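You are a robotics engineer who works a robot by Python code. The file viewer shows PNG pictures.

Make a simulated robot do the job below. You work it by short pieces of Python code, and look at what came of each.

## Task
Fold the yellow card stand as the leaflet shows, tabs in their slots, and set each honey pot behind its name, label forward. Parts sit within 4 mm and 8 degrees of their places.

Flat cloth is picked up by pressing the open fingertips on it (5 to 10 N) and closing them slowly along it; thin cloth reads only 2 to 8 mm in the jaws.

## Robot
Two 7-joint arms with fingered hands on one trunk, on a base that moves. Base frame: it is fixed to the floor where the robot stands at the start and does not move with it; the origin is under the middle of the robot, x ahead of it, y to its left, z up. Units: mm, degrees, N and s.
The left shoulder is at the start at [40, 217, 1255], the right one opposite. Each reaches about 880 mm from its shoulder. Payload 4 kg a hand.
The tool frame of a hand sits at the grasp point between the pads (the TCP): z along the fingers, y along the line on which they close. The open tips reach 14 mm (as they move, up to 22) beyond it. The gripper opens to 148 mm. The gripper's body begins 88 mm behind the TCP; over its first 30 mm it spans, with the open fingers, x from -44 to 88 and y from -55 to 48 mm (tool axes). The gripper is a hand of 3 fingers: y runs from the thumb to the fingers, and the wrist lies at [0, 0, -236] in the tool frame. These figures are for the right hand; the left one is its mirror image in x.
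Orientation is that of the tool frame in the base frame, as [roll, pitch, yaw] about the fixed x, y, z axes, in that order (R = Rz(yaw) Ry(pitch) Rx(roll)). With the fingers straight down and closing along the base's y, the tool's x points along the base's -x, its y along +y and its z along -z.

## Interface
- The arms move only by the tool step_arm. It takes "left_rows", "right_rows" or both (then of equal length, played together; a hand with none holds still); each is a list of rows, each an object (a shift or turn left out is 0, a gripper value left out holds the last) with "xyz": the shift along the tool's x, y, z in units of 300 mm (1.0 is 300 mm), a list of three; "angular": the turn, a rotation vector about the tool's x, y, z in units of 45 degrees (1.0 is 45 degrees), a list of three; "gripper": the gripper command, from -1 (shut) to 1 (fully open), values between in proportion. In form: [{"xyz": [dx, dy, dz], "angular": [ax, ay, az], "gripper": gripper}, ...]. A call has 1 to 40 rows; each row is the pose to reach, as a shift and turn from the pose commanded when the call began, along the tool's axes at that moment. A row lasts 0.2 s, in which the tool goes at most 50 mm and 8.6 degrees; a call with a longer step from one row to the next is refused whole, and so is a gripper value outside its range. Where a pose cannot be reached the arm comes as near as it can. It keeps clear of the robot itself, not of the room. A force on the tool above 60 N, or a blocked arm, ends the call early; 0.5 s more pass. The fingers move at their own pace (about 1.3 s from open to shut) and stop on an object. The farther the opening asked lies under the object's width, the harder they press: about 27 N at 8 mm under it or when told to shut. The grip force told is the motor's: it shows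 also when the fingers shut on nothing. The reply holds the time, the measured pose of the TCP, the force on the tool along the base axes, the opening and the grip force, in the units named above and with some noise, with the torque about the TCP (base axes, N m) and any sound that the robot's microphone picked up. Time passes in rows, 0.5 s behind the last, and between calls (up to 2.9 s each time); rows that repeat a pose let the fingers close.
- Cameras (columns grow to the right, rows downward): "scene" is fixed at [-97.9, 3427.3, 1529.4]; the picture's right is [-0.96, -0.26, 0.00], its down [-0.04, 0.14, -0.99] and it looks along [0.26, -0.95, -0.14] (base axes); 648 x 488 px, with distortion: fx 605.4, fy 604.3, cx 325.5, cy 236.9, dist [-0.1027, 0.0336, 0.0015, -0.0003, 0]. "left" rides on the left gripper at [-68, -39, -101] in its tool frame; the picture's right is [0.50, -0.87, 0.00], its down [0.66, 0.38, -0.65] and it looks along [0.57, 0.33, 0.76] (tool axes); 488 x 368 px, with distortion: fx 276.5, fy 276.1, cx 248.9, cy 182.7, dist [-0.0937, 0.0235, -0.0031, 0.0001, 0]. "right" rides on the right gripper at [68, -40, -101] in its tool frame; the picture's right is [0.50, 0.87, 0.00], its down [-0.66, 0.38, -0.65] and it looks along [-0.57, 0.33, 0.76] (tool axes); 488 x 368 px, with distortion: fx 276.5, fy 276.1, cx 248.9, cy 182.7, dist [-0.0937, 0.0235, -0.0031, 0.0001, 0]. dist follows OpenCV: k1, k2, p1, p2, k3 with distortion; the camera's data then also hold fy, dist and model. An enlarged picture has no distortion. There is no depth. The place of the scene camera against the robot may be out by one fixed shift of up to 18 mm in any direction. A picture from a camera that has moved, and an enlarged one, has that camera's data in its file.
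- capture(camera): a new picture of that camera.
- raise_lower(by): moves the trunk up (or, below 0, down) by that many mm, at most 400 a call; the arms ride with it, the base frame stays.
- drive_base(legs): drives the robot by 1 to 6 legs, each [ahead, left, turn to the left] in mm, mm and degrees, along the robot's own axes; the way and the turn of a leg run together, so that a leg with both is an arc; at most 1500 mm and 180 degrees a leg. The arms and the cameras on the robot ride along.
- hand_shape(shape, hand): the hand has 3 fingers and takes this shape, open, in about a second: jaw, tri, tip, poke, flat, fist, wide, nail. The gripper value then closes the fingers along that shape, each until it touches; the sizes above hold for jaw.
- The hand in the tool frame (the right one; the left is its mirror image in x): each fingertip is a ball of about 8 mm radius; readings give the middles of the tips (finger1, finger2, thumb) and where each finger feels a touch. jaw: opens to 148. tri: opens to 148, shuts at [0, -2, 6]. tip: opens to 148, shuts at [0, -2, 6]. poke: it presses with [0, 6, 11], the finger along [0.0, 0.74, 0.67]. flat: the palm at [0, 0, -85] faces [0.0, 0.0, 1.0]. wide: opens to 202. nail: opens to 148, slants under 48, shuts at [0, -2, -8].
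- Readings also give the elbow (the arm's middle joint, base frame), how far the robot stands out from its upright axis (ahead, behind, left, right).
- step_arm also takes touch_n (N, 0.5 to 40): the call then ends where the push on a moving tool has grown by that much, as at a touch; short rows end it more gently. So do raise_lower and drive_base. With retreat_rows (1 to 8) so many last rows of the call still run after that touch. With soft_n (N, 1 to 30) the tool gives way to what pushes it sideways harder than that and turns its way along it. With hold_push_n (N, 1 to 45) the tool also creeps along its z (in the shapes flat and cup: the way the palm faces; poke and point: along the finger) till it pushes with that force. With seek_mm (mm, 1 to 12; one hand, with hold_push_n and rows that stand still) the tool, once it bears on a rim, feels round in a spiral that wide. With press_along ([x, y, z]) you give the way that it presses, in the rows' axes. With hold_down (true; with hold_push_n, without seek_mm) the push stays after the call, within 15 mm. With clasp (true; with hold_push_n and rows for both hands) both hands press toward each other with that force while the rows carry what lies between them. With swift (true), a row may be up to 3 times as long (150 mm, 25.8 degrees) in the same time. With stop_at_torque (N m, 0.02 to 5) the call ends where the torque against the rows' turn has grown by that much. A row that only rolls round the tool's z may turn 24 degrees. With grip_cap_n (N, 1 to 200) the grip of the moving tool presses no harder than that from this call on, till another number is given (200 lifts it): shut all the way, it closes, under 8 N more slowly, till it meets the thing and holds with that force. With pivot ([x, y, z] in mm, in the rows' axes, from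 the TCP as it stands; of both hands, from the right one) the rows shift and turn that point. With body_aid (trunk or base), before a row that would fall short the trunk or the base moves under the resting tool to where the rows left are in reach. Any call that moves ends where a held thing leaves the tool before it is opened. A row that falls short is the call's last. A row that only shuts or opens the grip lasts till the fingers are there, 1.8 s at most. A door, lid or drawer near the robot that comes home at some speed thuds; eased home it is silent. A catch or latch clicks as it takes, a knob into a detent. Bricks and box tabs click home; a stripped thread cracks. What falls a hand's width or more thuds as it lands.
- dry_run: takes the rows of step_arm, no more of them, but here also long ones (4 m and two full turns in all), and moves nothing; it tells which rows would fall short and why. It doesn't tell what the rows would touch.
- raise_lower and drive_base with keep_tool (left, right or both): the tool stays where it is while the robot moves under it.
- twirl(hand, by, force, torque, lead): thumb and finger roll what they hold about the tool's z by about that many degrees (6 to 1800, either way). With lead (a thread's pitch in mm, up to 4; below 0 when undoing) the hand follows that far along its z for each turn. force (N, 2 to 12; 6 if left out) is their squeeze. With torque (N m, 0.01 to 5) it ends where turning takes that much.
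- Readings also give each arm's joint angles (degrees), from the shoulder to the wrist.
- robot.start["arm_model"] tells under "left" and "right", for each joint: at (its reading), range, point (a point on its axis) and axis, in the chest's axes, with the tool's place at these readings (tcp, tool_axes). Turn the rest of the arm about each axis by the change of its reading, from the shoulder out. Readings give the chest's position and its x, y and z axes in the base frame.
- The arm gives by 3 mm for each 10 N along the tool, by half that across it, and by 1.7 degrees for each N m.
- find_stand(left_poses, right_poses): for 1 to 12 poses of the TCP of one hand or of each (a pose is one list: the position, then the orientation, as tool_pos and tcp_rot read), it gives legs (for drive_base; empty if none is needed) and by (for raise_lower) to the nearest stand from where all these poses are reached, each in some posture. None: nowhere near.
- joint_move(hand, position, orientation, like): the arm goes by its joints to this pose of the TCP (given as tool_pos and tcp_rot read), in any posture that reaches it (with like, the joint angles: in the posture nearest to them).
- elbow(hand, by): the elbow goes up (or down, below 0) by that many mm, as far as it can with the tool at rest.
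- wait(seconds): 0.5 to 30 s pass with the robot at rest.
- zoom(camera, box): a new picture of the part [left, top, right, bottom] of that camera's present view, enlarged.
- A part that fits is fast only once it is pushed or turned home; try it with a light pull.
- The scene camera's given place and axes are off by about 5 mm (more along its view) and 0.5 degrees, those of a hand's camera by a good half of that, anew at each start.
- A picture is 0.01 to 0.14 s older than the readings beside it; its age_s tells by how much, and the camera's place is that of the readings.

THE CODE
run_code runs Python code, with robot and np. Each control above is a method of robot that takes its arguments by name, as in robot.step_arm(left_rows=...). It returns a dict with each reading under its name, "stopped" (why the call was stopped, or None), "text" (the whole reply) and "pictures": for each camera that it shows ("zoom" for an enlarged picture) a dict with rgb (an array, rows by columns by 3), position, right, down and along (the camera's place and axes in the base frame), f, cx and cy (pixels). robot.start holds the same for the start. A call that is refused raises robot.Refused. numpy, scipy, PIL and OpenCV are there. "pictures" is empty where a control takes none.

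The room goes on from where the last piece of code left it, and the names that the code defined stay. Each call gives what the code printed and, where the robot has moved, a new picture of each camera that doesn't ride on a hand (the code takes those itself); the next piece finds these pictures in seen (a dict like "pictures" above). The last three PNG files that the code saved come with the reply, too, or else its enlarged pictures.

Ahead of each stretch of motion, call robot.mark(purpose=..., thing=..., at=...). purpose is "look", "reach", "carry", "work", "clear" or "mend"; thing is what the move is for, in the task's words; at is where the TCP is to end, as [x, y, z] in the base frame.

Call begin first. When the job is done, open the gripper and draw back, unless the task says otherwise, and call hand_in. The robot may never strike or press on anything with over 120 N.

Request:
begin()

```text
The code runs in /workdir/runs/start0.
time: 0.0
left_tool_pos: [362.8, 271.7, 1154.5]
left_tcp_rot: [180.0, -0.2, -180.0]
left_wrist_force: [-0.3, 0.5, 0.5]
left_moment: [0.02, 0.0, -0.01]
left_grip_width: 147.8
left_grasp_force: 0.0
left_shape: jaw
left_fingertips: [[-70.6, 40.7, 5.9], [70.4, 40.9, 5.6], [-0.1, -81.7, 6.1]]
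left_joint angles: [109.4, 59.6, -84.8, 127.1, -113.4, 126.3, -64.6]
left_elbow: [235.8, 517.4, 1326.8]
right_tool_pos: [447.1, -66.0, 1220.0]
right_tcp_rot: [180.0, -0.1, 180.0]
right_wrist_force: [0.3, 0.4, -0.5]
right_moment: [-0.03, -0.02, 0.01]
right_grip_width: 147.9
right_grasp_force: 0.1
right_shape: jaw
right_fingertips: [[70.6, 41.6, 5.5], [-71.1, 40.8, 6.1], [0.6, -82.1, 6.0]]
right_joint angles: [113.6, 22.3, -85.3, 97.4, -110.0, 124.6, 124.5]
right_elbow: [361.5, -329.6, 1399.4]
trunk travel left (down, up): [-425.0, 81.0]
robot x, y, heading: [1.3, 3.1, 0.1]
stands out: [530.0, 276.0, 583.0, 388.0]
chest position: [7.5, 1.8, 1254.8]
chest axes: [[1.0, 0.0, -0.0042], [0.0, 1.0, -0.001], [0.0042, 0.001, 1.0]]
at 0 s; pictures: scene
```

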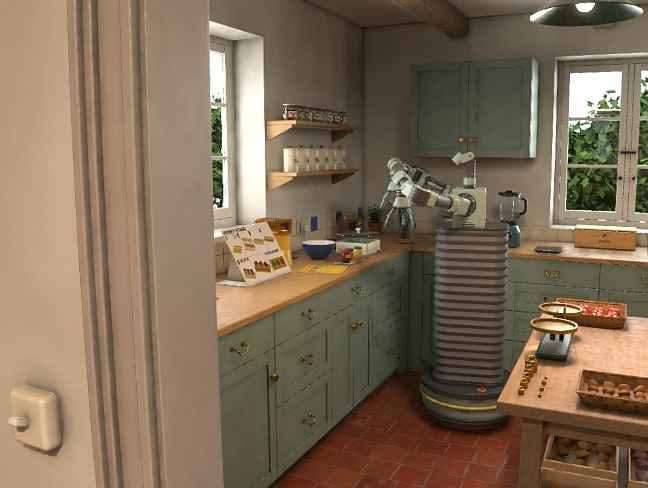

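```python
from PIL import Image
import cv2, json
print({k:(v if k not in('pictures','text','arm_model') else None) for k,v in robot.start.items()})
print(robot.start['arm_model'])
def save(p,name,scale=1):
    im=Image.fromarray(p['rgb'])
    if scale!=1: im=im.resize((int(im.width*scale),int(im.height*scale)),Image.LANCZOS)
    im.save(name)
z=robot.zoom(camera='scene',box=[210,200,400,310])
save(z['pictures']['zoom'],'z1.png')
print({k:v for k,v in z['pictures']['zoom'].items() if k!='rgb'}, z['pictures']['zoom']['rgb'].shape)
l=robot.capture(camera='left');r=robot.capture(camera='right')
save(l['pictures']['left'],'l.png',2);save(r['pictures']['right'],'r.png',2)
print({k:v for k,v in l['pictures']['left'].items() if k!='rgb'})
print({k:v for k,v in r['pictures']['right'].items() if k!='rgb'})
```

```text
{'stopped': None, 'text': None, 'time': 0.0, 'left_tool_pos': [362.8, 271.7, 1154.5], 'left_tcp_rot': [180.0, -0.2, -180.0], 'left_wrist_force': [-0.3, 0.5, 0.5], 'left_moment': [0.02, 0.0, -0.01], 'left_grip_width': 147.8, 'left_grasp_force': 0.0, 'left_shape': 'jaw', 'left_fingertips': [[-70.6, 40.7, 5.9], [70.4, 40.9, 5.6], [-0.1, -81.7, 6.1]], 'left_joint angles': [109.4, 59.6, -84.8, 127.1, -113.4, 126.3, -64.6], 'left_elbow': [235.8, 517.4, 1326.8], 'right_tool_pos': [447.1, -66.0, 1220.0], 'right_tcp_rot': [180.0, -0.1, 180.0], 'right_wrist_force': [0.3, 0.4, -0.5], 'right_moment': [-0.03, -0.02, 0.01], 'right_grip_width': 147.9, 'right_grasp_force': 0.1, 'right_shape': 'jaw', 'right_fingertips': [[70.6, 41.6, 5.5], [-71.1, 40.8, 6.1], [0.6, -82.1, 6.0]], 'right_joint angles': [113.6, 22.3, -85.3, 97.4, -110.0, 124.6, 124.5], 'right_elbow': [361.5, -329.6, 1399.4], 'trunk travel left (down, up)': [-425.0, 81.0], 'robot x, y, heading': [1.3, 3.1, 0.1], 'stands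 out': [530.0, 276.0, 583.0, 388.0], 'chest position': [7.5, 1.8, 1254.8], 'chest axes': [[1.0, 0.0, -0.0042], [0.0, 1.0, -0.001], [0.0042, 0.001, 1.0]], 'pictures': None, 'arm_model': None}
{'left': {'at': [109.43, 59.56, -84.79, 127.08, -113.41, 126.29, -64.57], 'range': [[-66.0, 170.0], [-23.0, 147.0], [-147.0, 147.0], [2.0, 144.0], [-164.0, 164.0], [-164.0, 164.0], [-172.0, 172.0]], 'point': [[34.7, 145.1, 1.1], [34.7, 215.3, 1.2], [87.0, 309.7, 20.0], [232.4, 514.9, 75.0], [287.5, 444.4, 103.3], [350.4, 270.2, 140.1], [350.8, 270.2, 85.1]], 'axis': [[0.0, -1.0, -0.001], [-0.3366, -0.001, 0.9416], [-0.477, -0.862, -0.1714], [0.409, -0.0451, -0.9114], [-0.333, 0.9226, -0.195], [0.368, 0.7815, 0.5039], [-0.0075, -0.0012, 1.0]], 'slides': [False, False, False, False, False, False, False], 'tcp': [352.2, 270.5, -95.6], 'tool_axes': [[-1.0, -0.0001, -0.0075], [-0.0001, 1.0, 0.0012], [0.0075, 0.0012, -1.0]]}, 'right': {'at': [113.61, 22.34, -85.33, 97.43, -109.96, 124.57, 124.54], 'range': [[-66.0, 170.0], [-23.0, 147.0], [-147.0, 147.0], [2.0, 144.0], [-164.0, 164.0], [-164.0, 164.0], [-172.0, 172.0]], 'point': [[34.7, -147.7, 0.8], [34.7, -217.9, 0.7], [127.4, -259.5, 41.7], [353.1, -329.1, 144.1], [397.5, -251.3, 172.0], [435.6, -69.3, 205.7], [435.9, -69.2, 150.7]], 'axis': [[0.0, -1.0, -0.001], [0.4043, 0.0009, -0.9146], [0.846, -0.3805, 0.3736], [-0.4313, -0.0763, 0.899], [0.2015, 0.9631, 0.1784], [-0.4875, 0.7143, -0.502], [0.0066, 0.0019, -1.0]], 'slides': [False, False, False, False, False, False, False], 'tcp': [437.1, -68.9, -30.0], 'tool_axes': [[-1.0, 0.0002, -0.0066], [0.0002, 1.0, 0.0019], [0.0066, 0.0019, -1.0]]}}
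{'position': array([ -97.9, 3427.3, 1529.4]), 'right': array([-0.9648, -0.2629,  0.    ]), 'down': array([-0.0379,  0.139 , -0.9896]), 'along': array([ 0.2602, -0.9548, -0.1441]), 'f': 2056.7, 'cx': 394.1, 'cy': 182.0, 'age_s': 0.057} (488, 648, 3)
{'position': array([ 429.4,  233.3, 1255.7]), 'right': array([-0.4998, -0.8662,  0.0016]), 'down': array([-0.6545,  0.3789,  0.6542]), 'along': array([-0.5672,  0.3259, -0.7563]), 'f': 276.5, 'cx': 248.9, 'cy': 182.7, 'fy': 276.1, 'dist': array([-0.0937,  0.0235, -0.0031,  0.0001,  0.    ]), 'model': 'radial', 'age_s': 0.019}
{'position': array([ 378.2, -106.1, 1322.4]), 'right': array([-4.997e-01,  8.662e-01,  1.000e-04]), 'down': array([0.656 , 0.3783, 0.6531]), 'along': array([ 0.5657,  0.3263, -0.7572]), 'f': 276.5, 'cx': 248.9, 'cy': 182.7, 'fy': 276.1, 'dist': array([-0.0937,  0.0235, -0.0031,  0.0001,  0.    ]), 'model': 'radial', 'age_s': 0.028}
at 0 s; pictures: z1.png, l.png, r.png
```

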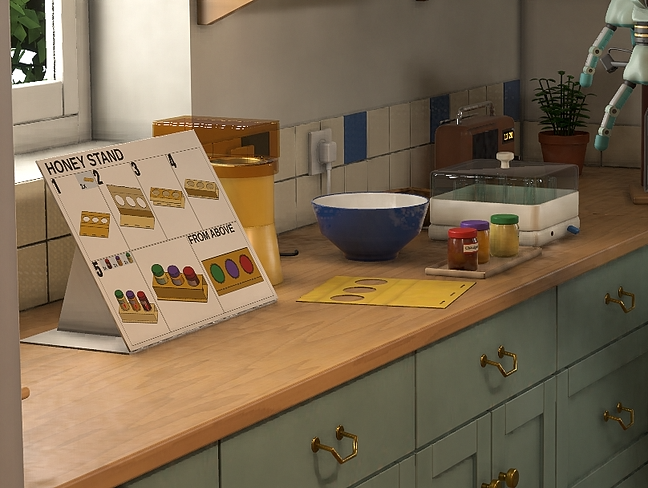

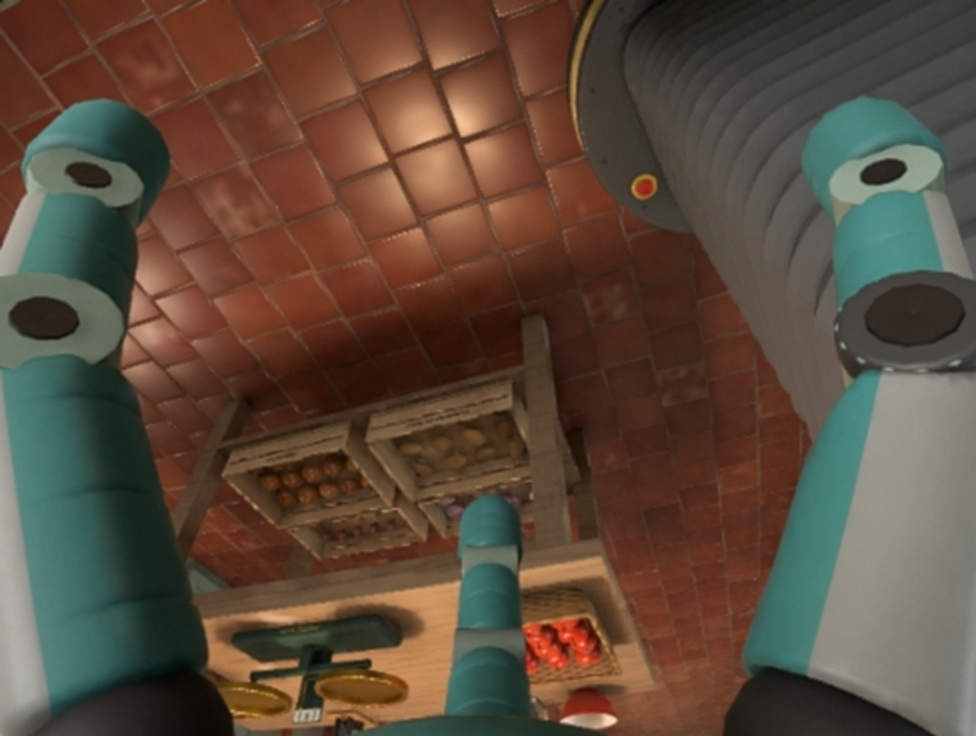

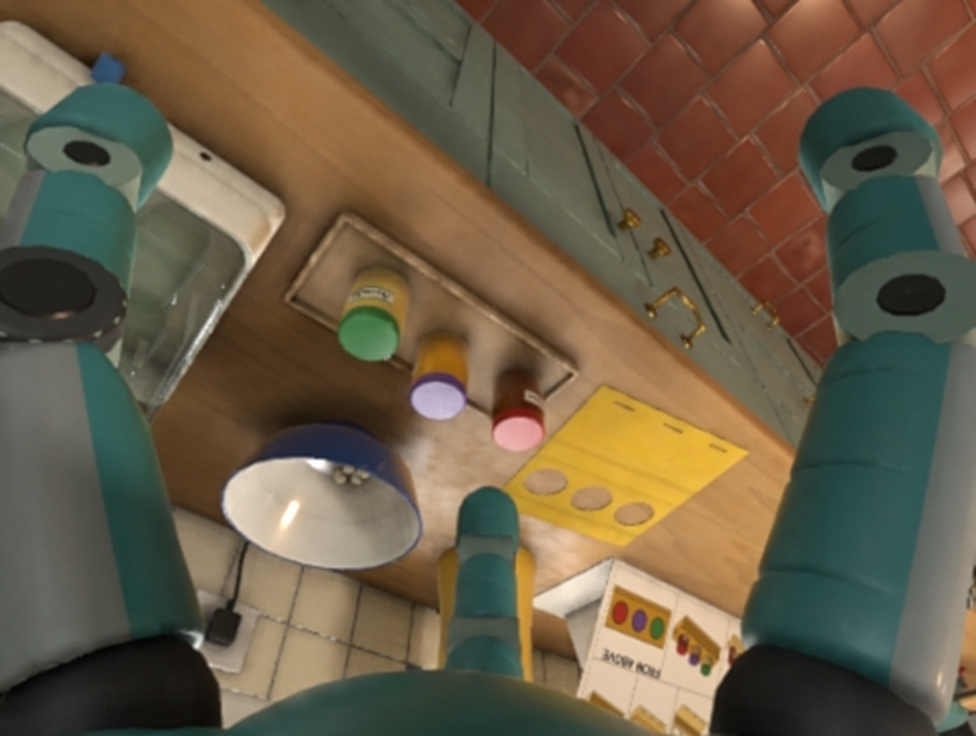

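```python
z=robot.zoom(camera='scene',box=[216,222,296,292]); save(z['pictures']['zoom'],'z1.png',2)
print(z['pictures']['zoom']['rgb'].shape)
z=robot.zoom(camera='right',box=[240,180,385,290]); save(z['pictures']['zoom'],'z2.png',2)
z=robot.zoom(camera='scene',box=[290,240,370,300]); save(z['pictures']['zoom'],'z3.png',2)
```

```text
(488, 648, 3)
at 0 s; pictures: z1.png, z2.png, z3.png
```

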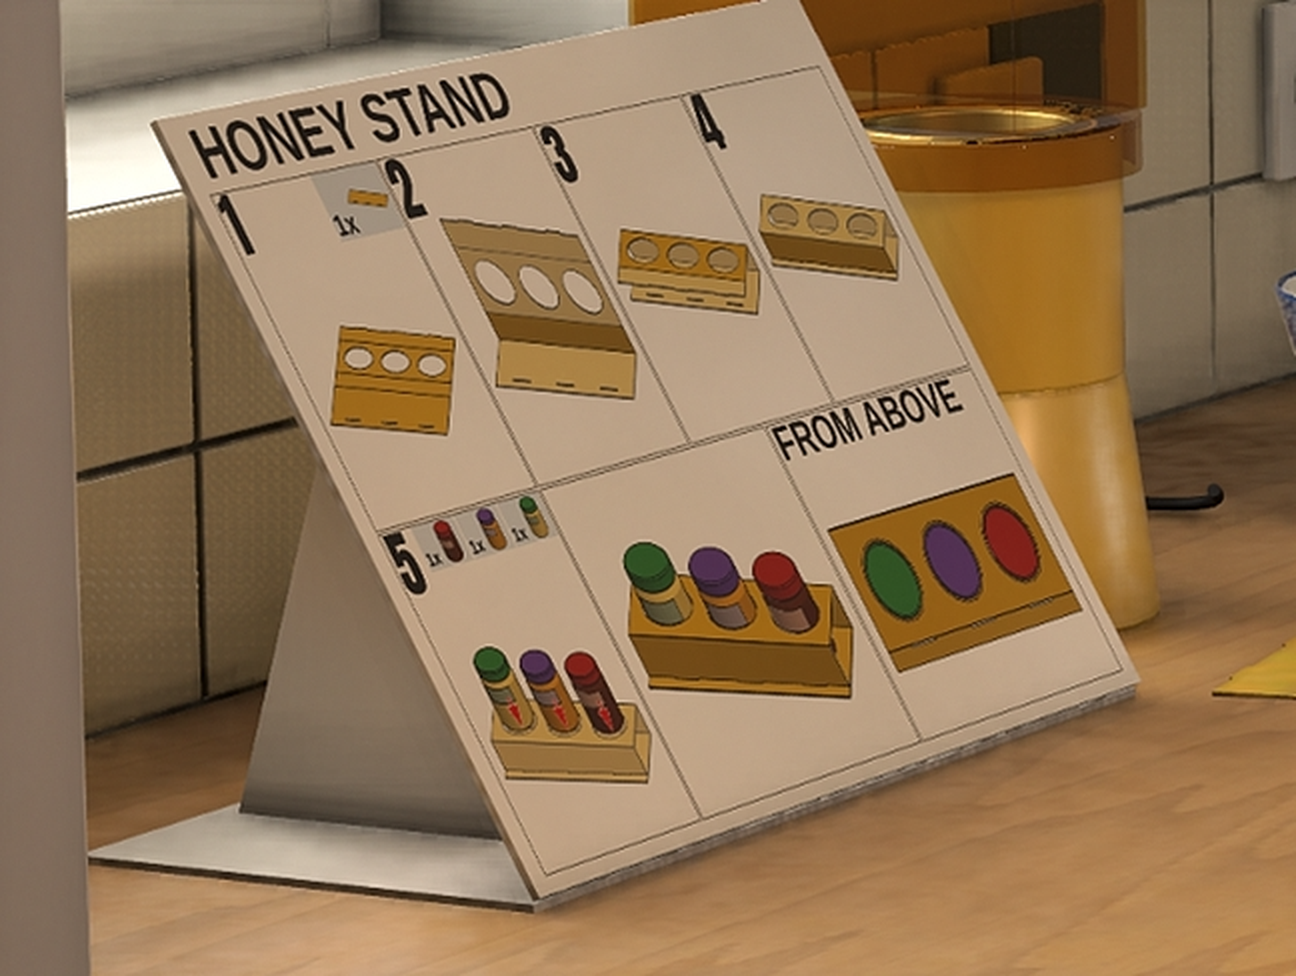

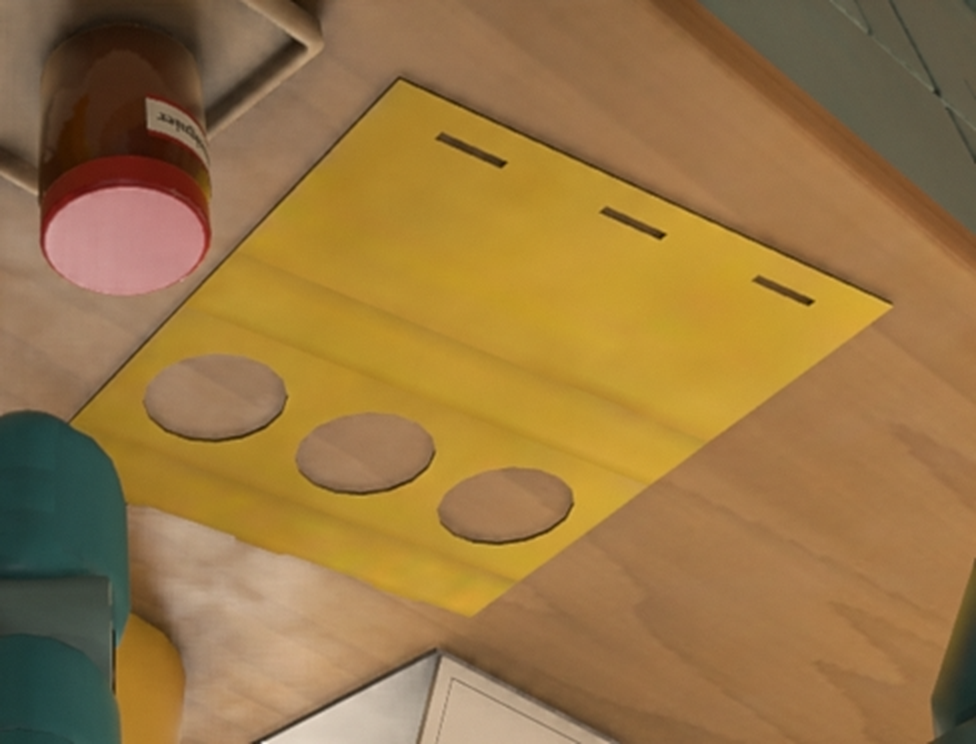

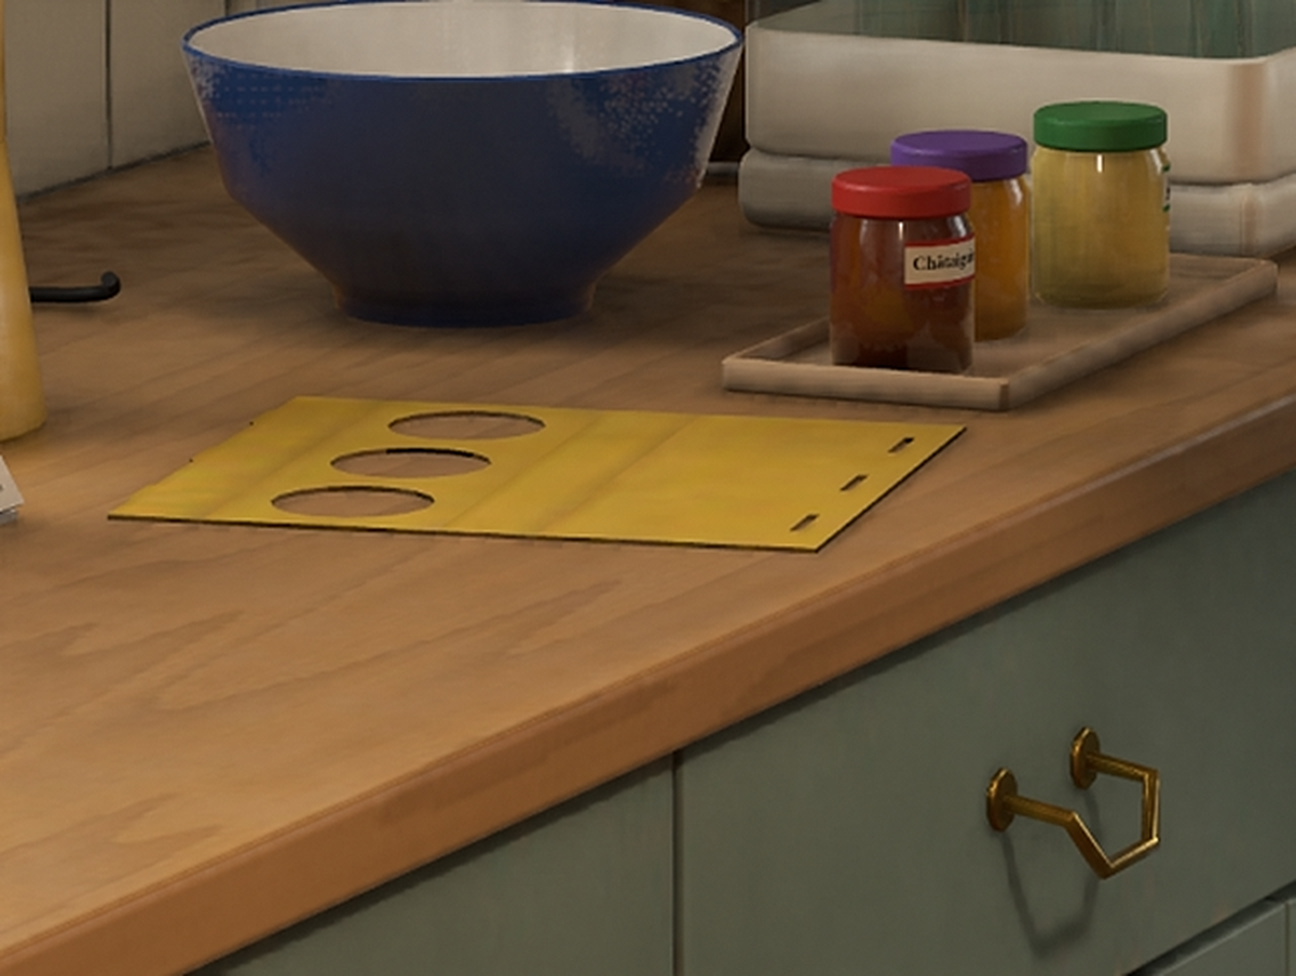

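```python
def campar(p): return {k:v for k,v in p.items() if k!='rgb'}
def ray(p,u,v):
    u=float(u);v=float(v)
    if 'dist' in p and p['dist'] is not None:
        K=np.array([[p['f'],0,p['cx']],[0,p.get('fy',p['f']),p['cy']],[0,0,1]])
        x,y=cv2.undistortPoints(np.array([[[u,v]]]),K,np.array(p['dist']))[0,0]
    else:
        x=(u-p['cx'])/p['f'];y=(v-p['cy'])/p.get('fy',p['f'])
    d=np.array(p['right'])*x+np.array(p['down'])*y+np.array(p['along'])
    return np.array(p['position'],float),d/np.linalg.norm(d)
def onz(p,u,v,z):
    o,d=ray(p,u,v);return o+d*(z-o[2])/d[2]
def proj(p,P):
    P=np.atleast_2d(np.array(P,float))-np.array(p['position'])
    x=P@np.array(p['right']);y=P@np.array(p['down']);zz=P@np.array(p['along'])
    x=x/zz;y=y/zz
    if 'dist' in p and p['dist'] is not None:
        k1,k2,p1,p2,k3=p['dist'];r2=x*x+y*y;c=1+k1*r2+k2*r2*r2+k3*r2**3
        x,y=x*c+2*p1*x*y+p2*(r2+2*x*x),y*c+p1*(r2+2*y*y)+2*p2*x*y
    return np.stack([p['f']*x+p['cx'],p.get('fy',p['f'])*y+p['cy']],1)
def tri(*rs):
    A=np.zeros((3,3));b=np.zeros(3)
    for o,d in rs:
        M=np.eye(3)-np.outer(d,d);A+=M;b+=M@o
    P=np.linalg.solve(A,b)
    return P,[float(np.linalg.norm((np.eye(3)-np.outer(d,d))@(P-o))) for o,d in rs]
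def zoomp(cam,box):
    return robot.zoom(camera=cam,box=[int(b) for b in box])['pictures']['zoom']
def avgzoom(cam,box,n=4):
    ps=[zoomp(cam,box) for i in range(n)]
    p=dict(ps[0]);p['rgb']=np.mean([q['rgb'].astype(float) for q in ps],0).round().astype(np.uint8);return p
np.set_printoptions(precision=1,suppress=True)
ZL=avgzoom('scene',[216,222,296,292],4)
src=np.float32([[211,195],[821,67],[1123,671],[545,874]])/2
W,H=1500,1000
M=cv2.getPerspectiveTransform(src,np.float32([[20,20],[W-20,20],[W-20,H-20],[20,H-20]]))
Image.fromarray(cv2.warpPerspective(ZL['rgb'],M,(W,H),flags=cv2.INTER_CUBIC)).save('a.png')
ZC=avgzoom('scene',[290,240,370,300]); ZR=avgzoom('right',[240,180,385,290])
pairs={'FR':((965,427),(400,77)),'FL':((817,549),(892,305)),'BL':((108,516),(472,616))}
for k,(a,b) in pairs.items():
    print(k,tri(ray(ZC,a[0]/2,a[1]/2),ray(ZR,b[0]/2,b[1]/2)))
for k,a,b in [('h1',(466,425),(216,397)),('h2',(411,463),(366,453)),('h3',(353,501),(506,505)),('red',(902,177),(126,240))]:
    print(k,tri(ray(ZC,a[0]/2,a[1]/2),ray(ZR,b[0]/2,b[1]/2)))
```

```text
FR (array([655.7, 187. , 886.2]), [12.078305526299015, 12.078305526299493])
FL (array([654.2, 408.4, 888.8]), [12.947152020074453, 12.947152020074281])
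BL (array([894.4, 404.7, 889. ]), [13.820313537587422, 13.820313537587213])
h1 (array([823. , 224.5, 888. ]), [12.993865608471049, 12.993865608471333])
h2 (array([822.5, 295. , 888.4]), [13.255806334141173, 13.255806334141008])
h3 (array([822.1, 365. , 889. ]), [13.181238070952721, 13.181238070952793])
red (array([697.2, 105.2, 960.4]), [12.808778073991075, 12.808778073990739])
at 0 s; pictures: a.png
```

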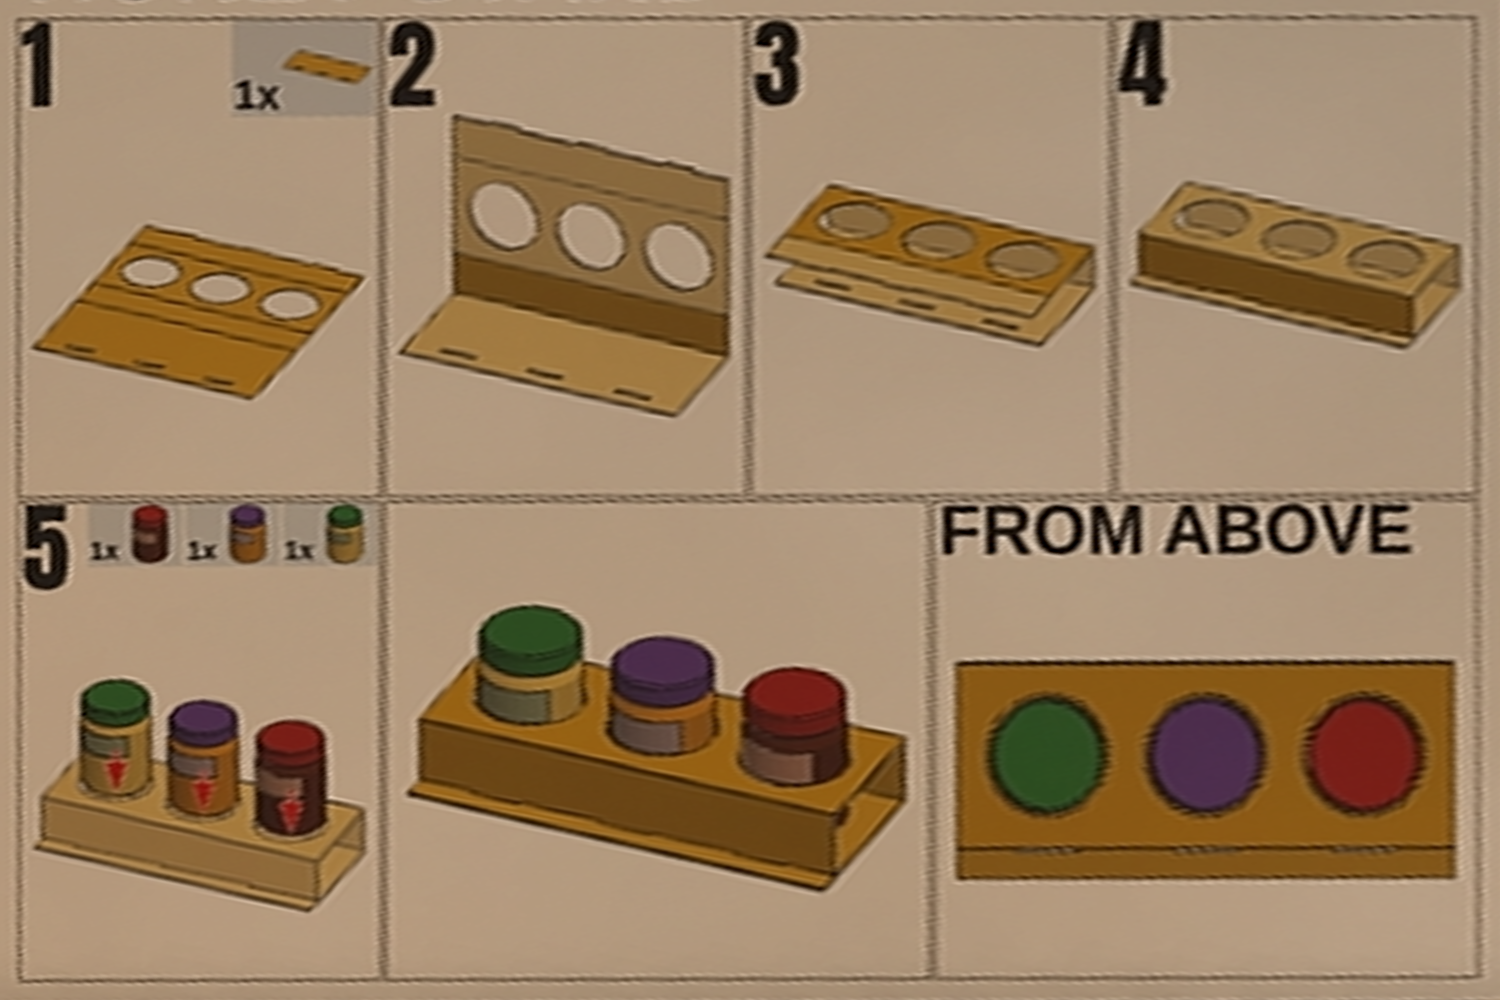

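```python
from scipy.spatial.transform import Rotation as Rot
def Rm(rpy): return Rot.from_euler('xyz',rpy,degrees=True).as_matrix()
def rpy(R): return Rot.from_matrix(R).as_euler('xyz',degrees=True)
S=robot.start
def tips(s,h): return np.array(s[h+'_tool_pos'])+np.array(s[h+'_fingertips'])@Rm(s[h+'_tcp_rot']).T
from PIL import ImageDraw
def draw(p,pts,name,scale=2,col=(255,0,0),lines=None):
    im=Image.fromarray(p['rgb']);im=im.resize((im.width*scale,im.height*scale),Image.LANCZOS);d=ImageDraw.Draw(im)
    if pts is not None and len(pts):
        for i,(u,v) in enumerate(proj(p,pts)):
            u=(u+.5)*scale;v=(v+.5)*scale
            d.line([u-6,v,u+6,v],fill=col);d.line([u,v-6,u,v+6],fill=col);d.text((u+5,v+5),str(i),fill=col)
    for L in (lines or []):
        q=(proj(p,L)+.5)*scale; d.line([tuple(a) for a in q],fill=(0,255,255))
    im.save(name)
ZH=avgzoom('scene',[365,170,455,245])
T=np.vstack([tips(S,'left'),tips(S,'right')]);print(T)
draw(ZH,T,'a.png')
print(campar(ZH))
```

```text
[[ 433.4  312.4 1148.4]
 [ 292.4  312.6 1149.1]
 [ 362.9  190.  1148.4]
 [ 376.5  -24.4 1214.6]
 [ 518.2  -25.2 1213.8]
 [ 446.5 -148.1 1214. ]]
{'position': array([ -97.9, 3427.3, 1529.4]), 'right': array([-1. , -0.3,  0. ]), 'down': array([-0. ,  0.1, -1. ]), 'along': array([ 0.3, -1. , -0.1]), 'f': 3905.5, 'cx': -223.8, 'cy': 435.3, 'age_s': 0.057}
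at 0 s; pictures: a.png
```

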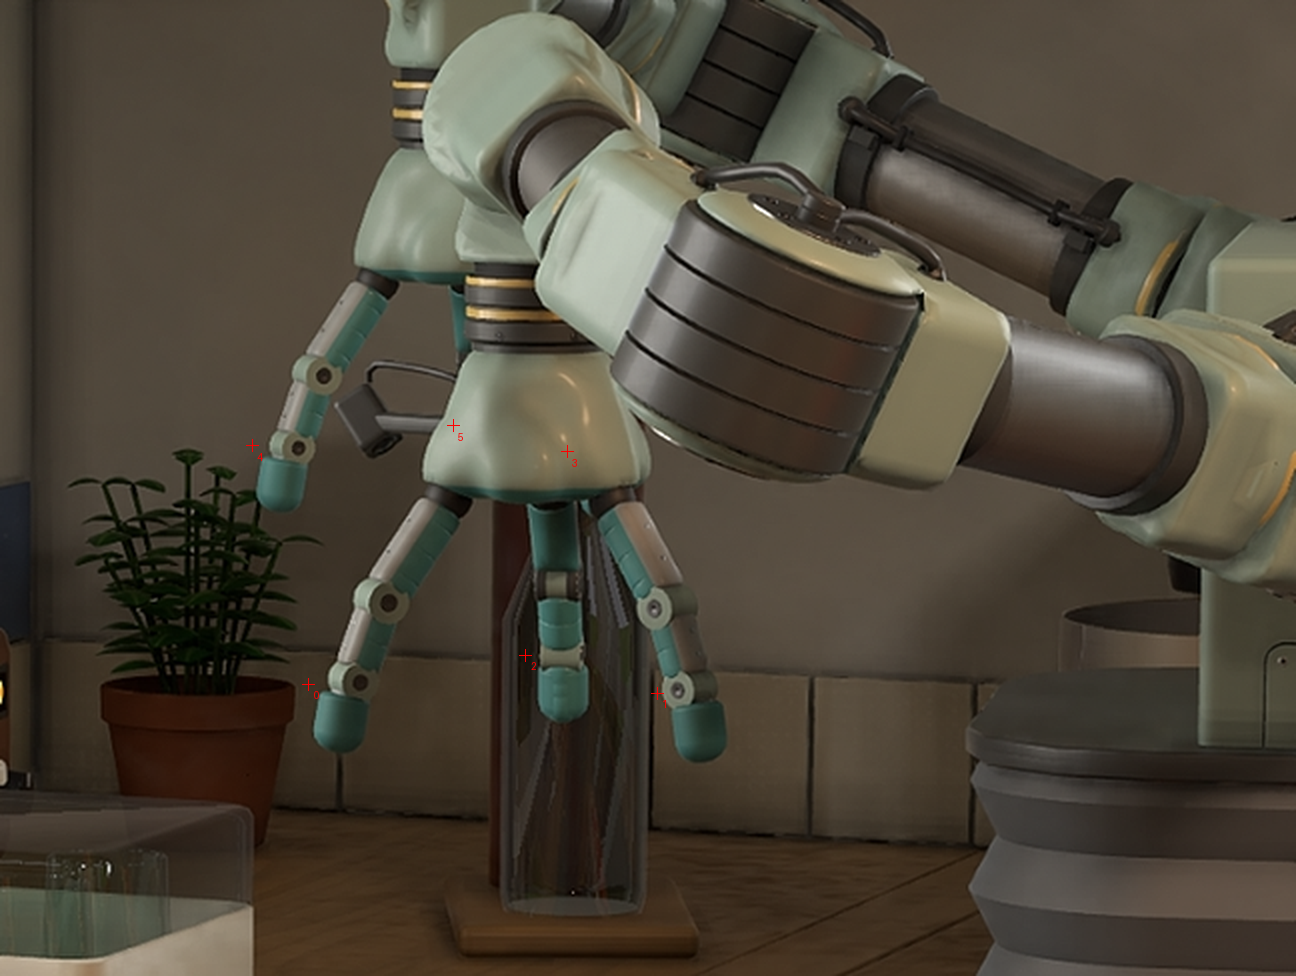

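```python
SH=-np.array(ZH['right'])*35/7811*3150-np.array(ZH['down'])*47.5/7811*3150
print(SH)
def fix(p):
    q=dict(p);q['position']=np.array(p['position'])+SH;return q
ZCf=fix(ZC)
for k,a,b in [('FR',(965,427),(400,77)),('FL',(817,549),(892,305)),('BL',(108,516),(472,616)),('h1',(466,425),(216,397)),('h2',(411,463),(366,453)),('h3',(353,501),(506,505)),('red',(902,177),(126,240))]:
    print(k,tri(ray(ZCf,a[0]/2-.25,a[1]/2-.25),ray(ZR,b[0]/2-.25,b[1]/2-.25)))
def ortho(p,z,x0,x1,y0,y1,s):
    # picture with +x up, +y left
    xs=np.arange(x1,x0,-1/s);ys=np.arange(y1,y0,-1/s)
    X,Y=np.meshgrid(xs,ys,indexing='ij')
    uv=proj(p,np.stack([X.ravel(),Y.ravel(),np.full(X.size,z)],1)).astype(np.float32)
    return cv2.remap(p['rgb'],uv[:,0].reshape(X.shape),uv[:,1].reshape(X.shape),cv2.INTER_CUBIC)
def orthog(p,z,x0,x1,y0,y1,s,name,g=50,lines=None):
    im=Image.fromarray(ortho(p,z,x0,x1,y0,y1,s));d=ImageDraw.Draw(im,'RGBA')
    for x in np.arange(np.ceil(x0/g)*g,x1,g):
        d.line([0,(x1-x)*s,im.width,(x1-x)*s],fill=(0,0,255,60));d.text((2,(x1-x)*s),str(int(x)),fill=(255,255,255))
    for y in np.arange(np.ceil(y0/g)*g,y1,g):
        d.line([(y1-y)*s,0,(y1-y)*s,im.height],fill=(0,0,255,60));d.text(((y1-y)*s+2,2),str(int(y)),fill=(255,255,255))
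    for L in (lines or []):
        d.line([((y1-a[1])*s,(x1-a[0])*s) for a in L],fill=(255,0,0,200))
    im.save(name)
R0=robot.capture(camera='right')['pictures']['right']
orthog(R0,900,520,1250,-300,750,1.3,'a.png')
orthog(ZR,900,600,920,140,440,3.5,'b.png',g=20)
```

```text
[14.3  1.  19. ]
FR (array([661.6, 184.1, 898. ]), [0.5264882578972758, 0.5264882578972094])
FL (array([660.7, 404. , 899.8]), [1.3047190231944195, 1.3047190231944334])
BL (array([901.7, 404.8, 898.4]), [1.7386052266158478, 1.738605226615649])
h1 (array([829.8, 223.9, 897.9]), [0.9556342999401723, 0.9556342999397829])
h2 (array([829.4, 294.2, 898.3]), [1.2138210203334887, 1.2138210203335766])
h3 (array([829.1, 364.2, 898.8]), [1.1358539480582286, 1.1358539480581782])
red (array([703.5, 104.2, 971. ]), [0.8796629107311519, 0.8796629107314153])
at 0 s; pictures: a.png, b.png
```

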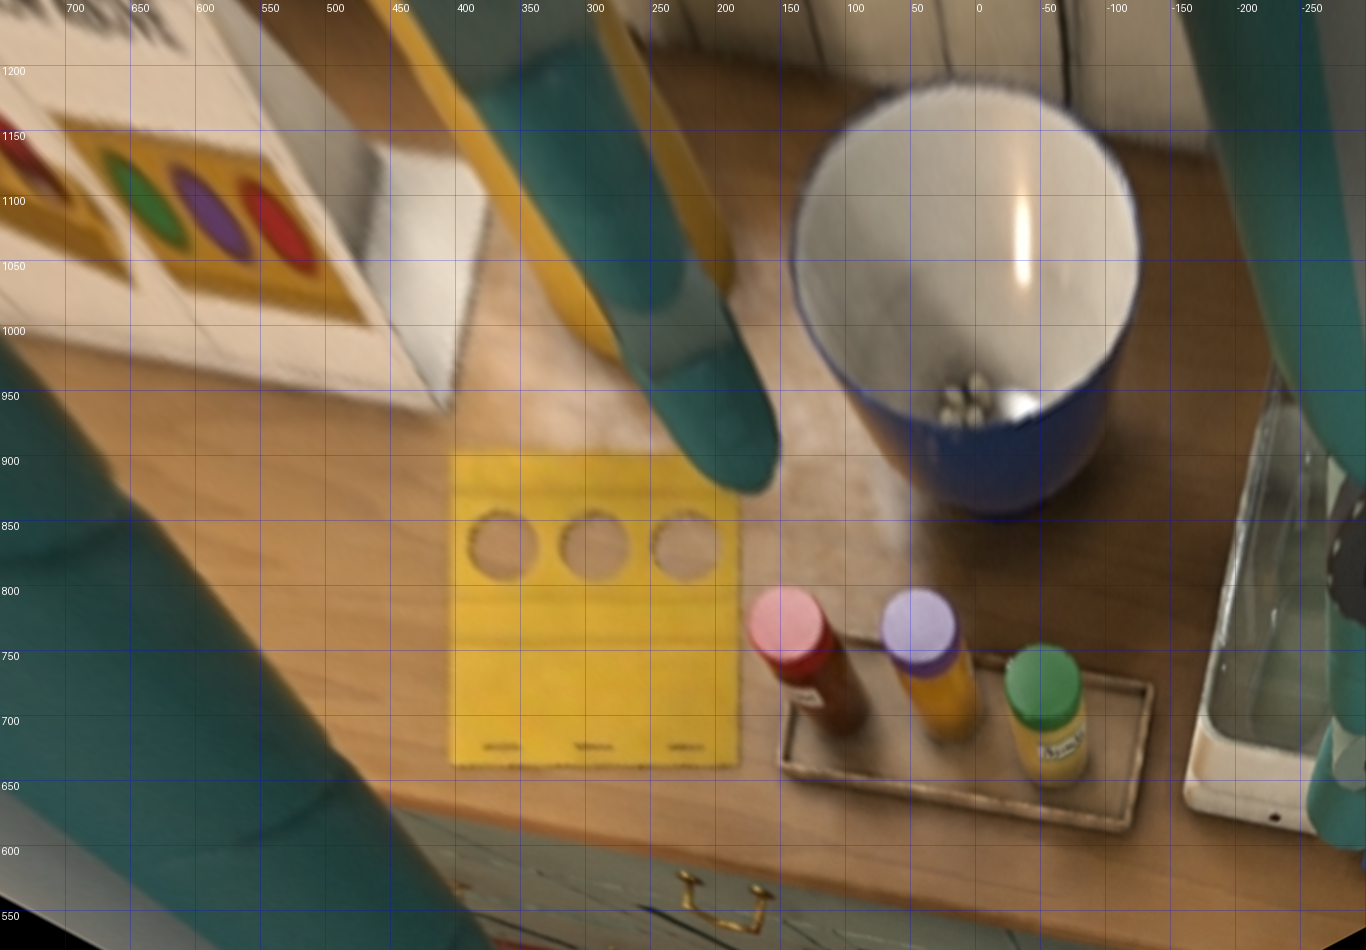

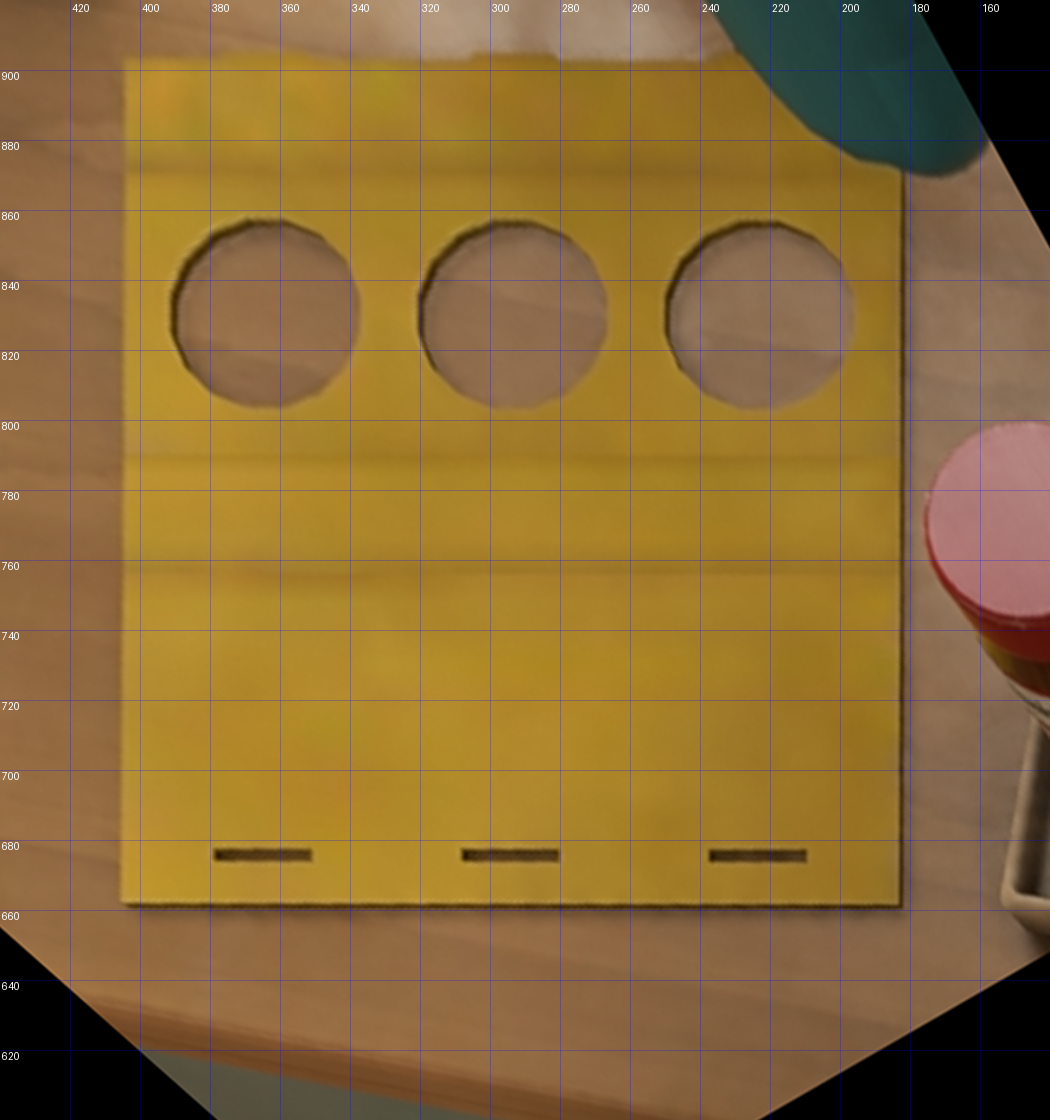

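```python
from scipy.optimize import least_squares
AM=robot.start['arm_model']
def fk(h,q,full=False):
    m=AM[h];R=np.eye(3);t=np.zeros(3);pts=[]
    for i in range(7):
        a=np.array(m['axis'][i]);a=a/np.linalg.norm(a);p=np.array(m['point'][i])
        pts.append(R@p+t)
        Ri=Rot.from_rotvec(a*np.radians(q[i]-m['at'][i])).as_matrix()
        t=R@(p-Ri@p)+t;R=R@Ri
    P=R@np.array(m['tcp'])+t;Rt=R@np.array(m['tool_axes']).T
    return (P,Rt,pts) if full else (P,Rt)
def ik(h,P,R,base,q0,w=0.02):
    # base=(x,y,heading,chest z)
    Rb=Rm([0,0,base[2]]);c=np.array([base[0],base[1],base[3]])+Rb@np.array([6,0,0])
    Pl=Rb.T@(np.array(P)-c);Rl=Rb.T@R
    rg=np.array(AM[h]['range']);lo=rg[:,0]+3;hi=rg[:,1]-3
    q0=np.clip(q0,lo+.1,hi-.1)
    def f(q):
        p,r=fk(h,q);return np.r_[p-Pl,Rot.from_matrix(r@Rl.T).as_rotvec()*300,w*(q-q0)]
    s=least_squares(f,q0,bounds=(lo,hi),max_nfev=60)
    e=f(s.x);el=Rb@fk(h,s.x,True)[2][3]+c
    return s.x,float(np.linalg.norm(e[:6])),el
def frame(z,y):
    z=np.array(z,float);z/=np.linalg.norm(z);y=np.array(y,float);y=y-z*(y@z);y/=np.linalg.norm(y)
    return np.stack([np.cross(y,z),y,z],1)
sn=lambda a:np.sin(np.radians(a));cs=lambda a:np.cos(np.radians(a))
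RL=frame([0,-cs(32),-sn(32)],[1,0,0])
keyR=[([830,330,900],frame([0,0,-1],[0,1,0])),([757,330,973],frame([sn(55),0,-cs(55)],[0,1,0])),([790,350,1060],frame([0,0,-1],[0,1,0])),([665,350,915],frame([sn(20),0,-cs(20)],[0,1,0])),([670,-60,965],frame([0,0,-1],[0,1,0])),([716,365,965],frame([0,0,-1],[1,0,0])),([716,365,965],frame([0,0,-1],[-1,0,0]))]
for base in [(270,220,0,1255),(280,280,0,1255),(270,250,10,1255),(270,250,10,1180)]:
    print(base)
    q,e,el=ik('left',[717,398,920],RL,base,np.array(AM['left']['at']));print(' L',q,round(e,1),el)
    q=np.array(AM['right']['at'])
    for P,R in keyR:
        q1,e,el=ik('right',P,R,base,q);print(' R',q1,round(e,1),el)
print(robot.find_stand(left_poses=[[717,398,920]+list(rpy(RL))],right_poses=[list(P)+list(rpy(R)) for P,R in keyR])['text'])
```

```text
(270, 220, 0, 1255)
 L [  36.7   55.8  -51.   104.4  -90.    65.  -169. ] 39.5 [ 460.8  724.4 1088.4]
 R [  79.1  -14.5  -96.8   39.9 -122.3   95.2  116.6] 0.0 [ 650.1  122.7 1188.2]
 R [  95.   -14.1 -113.2   94.6 -161.   107.1  169. ] 76.2 [ 657.8  117.9 1275.6]
 R [  95.8  -11.1  -92.6   57.8 -118.3  109.6  123.4] 0.0 [ 661.5  102.  1291.8]
 R [  78.4   -8.4 -101.9  101.5 -157.1  109.8  167.7] 0.0 [ 659.6   84.4 1179.6]
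 R [  87.2   58.9  -98.   122.8 -127.    98.9  124.2] 0.0 [ 524.7 -295.1 1241.7]
 R [  77.5  -20.   -66.3   35.  -161.   136.9  169. ] 121.6 [ 639.4  153.  1196.9]
 R [  89.9  -10.  -101.2   75.9 -115.6   94.8   57.1] 0.0 [ 665.2   94.9 1251.1]
(280, 280, 0, 1255)
 L [  38.3   50.7  -54.7  103.8  -90.    62.6 -169. ] 11.5 [ 490.2  762.4 1071.2]
 R [  79.5   -1.4  -96.2   60.3 -125.1   95.7  123.9] 0.0 [ 678.7  100.9 1187.6]
 R [  96.7   -4.  -112.3  106.5 -161.   107.6  169. ] 91.2 [ 681.8  115.6 1288.4]
 R [  95.5    0.1  -91.5   74.1 -119.6  109.8  128.5] 0.0 [ 684.2   91.4 1291.5]
 R [  78.     0.4 -102.3  113.8 -161.   113.2  169. ] 0.0 [ 677.1   89.2 1174.8]
 R [  89.3   67.8 -100.7  121.6 -125.4   96.8  114.9] 0.0 [ 486.1 -264.8 1248.7]
 R [  78.3  -20.   -69.9   31.8 -161.   138.6  169. ] 124.8 [ 649.7  213.7 1200. ]
 R [  90.7   -0.2 -101.6   90.  -117.1   93.8   61.9] 0.0 [ 685.9   92.7 1255.9]
(270, 250, 10, 1255)
 L [  50.5   42.3  -66.    97.6  -90.    64.9 -169. ] 35.1 [ 461.5  731.2 1083.1]
 R [  79.2    7.8  -94.7   66.  -126.3   96.2  130.1] 0.0 [ 705.2   85.2 1186.5]
 R [  96.7    0.7 -112.7  106.1 -161.   112.8  169. ] 95.6 [ 702.6  128.5 1288.7]
 R [  95.     8.4  -91.1   78.1 -120.8  110.7  133.8] 0.0 [ 710.7   82.2 1288.9]
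 R [  77.1    5.9  -99.3  112.9 -161.   116.6  169. ] 9.0 [ 700.2   96.8 1170.6]
 R [  90.4   78.  -102.6  128.6 -126.8   96.6  121.9] 0.0 [ 512.1 -285.1 1250. ]
 R [  80.8  -20.   -67.7   16.5 -161.   134.6  169. ] 133.2 [ 648.   248.9 1215. ]
 R [  90.6    7.  -101.4   92.4 -118.    94.2   67. ] 0.0 [ 711.2   90.9 1254.9]
(270, 250, 10, 1180)
 L [  53.4   42.5  -58.4   99.4  -90.    75.1 -169. ] 16.0 [ 469.6  735.3 1024.1]
 R [  86.8    9.2  -93.6   70.1 -123.5  102.8  129.1] 0.0 [ 712.1   77.9 1159.8]
 R [ 104.     3.2 -108.2  114.1 -161.   118.6  169. ] 68.4 [ 698.4  112.3 1262. ]
 R [ 103.1    7.5  -90.3   74.6 -116.6  116.7  128.5] 0.0 [ 701.7   86.7 1265.3]
 R [  85.     5.6  -94.1  117.9 -155.7  122.7  169. ] 0.0 [ 708.4   99.9 1148.4]
 R [ 100.5   78.7  -97.8  129.4 -122.6  110.6  114.7] 0.0 [ 507.4 -287.1 1195.2]
 R [  88.   -12.6  -73.2   37.6 -161.   152.8  169. ] 125.7 [ 674.3  209.2 1178.8]
 R [  97.7    7.6  -97.1   93.2 -113.6  100.7   63.5] 0.0 [ 708.6   87.  1227.6]
legs: [[300.0, 300.0, 0.0], [0.0, 0.0, 15.0]]
by: 0.0
at 0 s; pictures: scene
```

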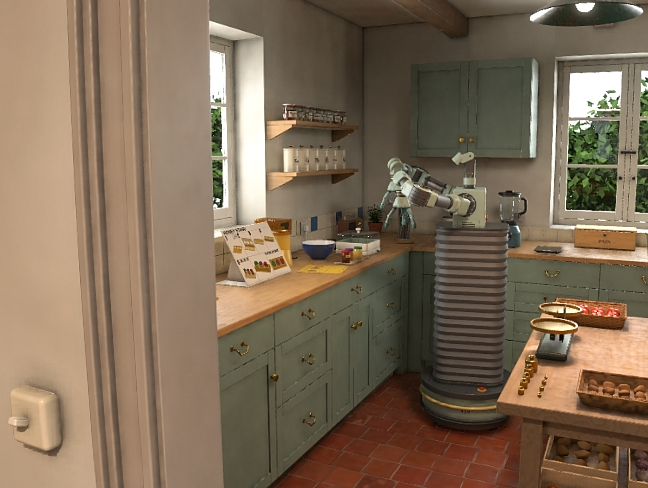

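```python
ZP0=avgzoom('right',[160,120,290,230]); save(ZP0,'a.png',2)
ZP1=avgzoom('scene',[330,240,370,270]); save(ZP1,'b.png',2)
ZJ=avgzoom('scene',[250,205,350,280]); save(ZJ,'c.png',2)
rng=np.random.default_rng(0)
def ikall(h,P,R,base,n=12):
    out=[]
    rg=np.array(AM[h]['range'])
    for i in range(n):
        q0=np.array([70,40,-70,90,0,0,0.]);q0[4:]=rng.uniform(-150,150,3)
        q,e,el=ik(h,P,R,base,q0)
        if e<1 and not any(np.abs(q[4:]-o[0][4:]).max()<40 for o in out): out.append((q,el))
    return out
base=(275,280,0,1255)
for name,R in [('camup',RL),('camdown',frame([0,-cs(32),-sn(32)],[-1,0,0]))]:
    for q,el in ikall('left',[717,398,920],R,base): print(name,q,el)
for yy in (1,-1):
  for P,a in [([830,330,900],0),([757,330,973],55),([665,350,915],20)]:
    for q,el in ikall('right',P,frame([sn(a),0,-cs(a)],[0,yy,0]),base,8): print(yy,a,q,el)
```

```text
camup [  19.4   23.3   -7.1   99.8 -134.9  115.8  169. ] [457.3 636.8 949.2]
camup [ 57.7  54.2 -83.7  99.8 140.  -48.2  24.9] [ 518.9  774.2 1132.9]
camup [ 23.7  36.3 -24.6  99.8 121.8 -92.   55.2] [463.1 701.8 991.7]
camup [  72.4   53.5 -105.4   99.8  -45.2   39.1  169. ] [ 542.8  771.8 1177.1]
camup [  92.8   45.1 -138.8   99.8 -161.   -33.8  -30.4] [ 588.4  740.  1248.2]
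camdown [ 50.1  53.3 -72.4  99.8 -73.9  54.    2.7] [ 507.5  770.9 1109.4]
camdown [  35.4   48.   -48.8   99.8  126.5  -69.1 -136.9] [ 484.   751.5 1055.3]
1 0 [  83.7   -2.8 -105.1   58.4 -113.4   88.4  125.7] [ 676.3  108.8 1209.8]
1 0 [  83.3   -2.6 -104.2   58.5  117.9  -89.1   -2.1] [ 676.1  108.  1207.6]
1 0 [  99.2  -13.4 -144.    58.4  -60.6   60.9  124.1] [ 666.1  163.9 1289.4]
1 0 [ 56.6 -10.3 -44.   58.4 161.  136.1  83.7] [ 625.1  148.5 1079.4]
1 55 [  13.6  -15.   -45.1  117.1   -0.2 -112.8  -23.7] [419.4 177.6 923.8]
1 55 [  71.3    3.5 -102.3  117.1   71.  -140.9   72.9] [ 661.2   69.3 1133.9]
1 55 [ 44.1   2.9 -75.2 117.1 112.  144.9 103.5] [577.2  73.  999.2]
1 20 [  78.4    0.5 -102.5  113.  -160.   111.9  169. ] [ 672.8   88.2 1177.7]
1 20 [  84.9   -1.3 -108.9  113.    91.6 -101.7   61.6] [ 678.1   98.8 1215.4]
1 20 [ 113.5  -20.  -137.1  113.    84.3  -52.1   63.4] [ 632.2  206.2 1371.4]
-1 0 [  85.6   -3.3 -109.2   58.4 -108.2   85.2  -53.3] [ 677.   111.7 1219.5]
-1 0 [  92.5   -6.8 -125.2   58.5  133.2  -73.   169. ] [ 675.8  130.  1255.6]
-1 55 [  71.3    3.5 -102.2  117.1  141.7  140.9  -36.4] [ 661.2   69.2 1133.9]
-1 55 [  87.2   -2.3 -118.   117.1   74.2 -125.8  -97. ] [ 678.5  103.6 1225.4]
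-1 55 [ 25.4  -5.5 -56.7 117.1 105.9 128.8 -90.7] [487.  122.5 937.5]
-1 55 [   8.8  -20.   -40.3  117.1   -7.2 -105.2  145.8] [391.1 205.7 927.1]
-1 20 [ 57.    1.3 -81.3 113.1 161.  147.2 -52.4] [ 625.8   83.9 1061.7]
-1 20 [  79.9    0.2 -104.   113.  -158.   109.6   -8.7] [ 674.4   90.2 1186.3]
-1 20 [ 109.6  -16.2 -133.2  113.  -126.3   59.7   30.5] [ 646.7  185.3 1353.5]
-1 20 [ 100.1   -8.8 -123.9  113.1   88.3  -76.8 -118.4] [ 669.9  142.9 1303.7]
-1 20 [  63.4    1.9  -87.7  113.1   97.1 -135.8 -115.6] [ 644.3   80.2 1094.4]
at 0 s; pictures: a.png, b.png, c.png
```

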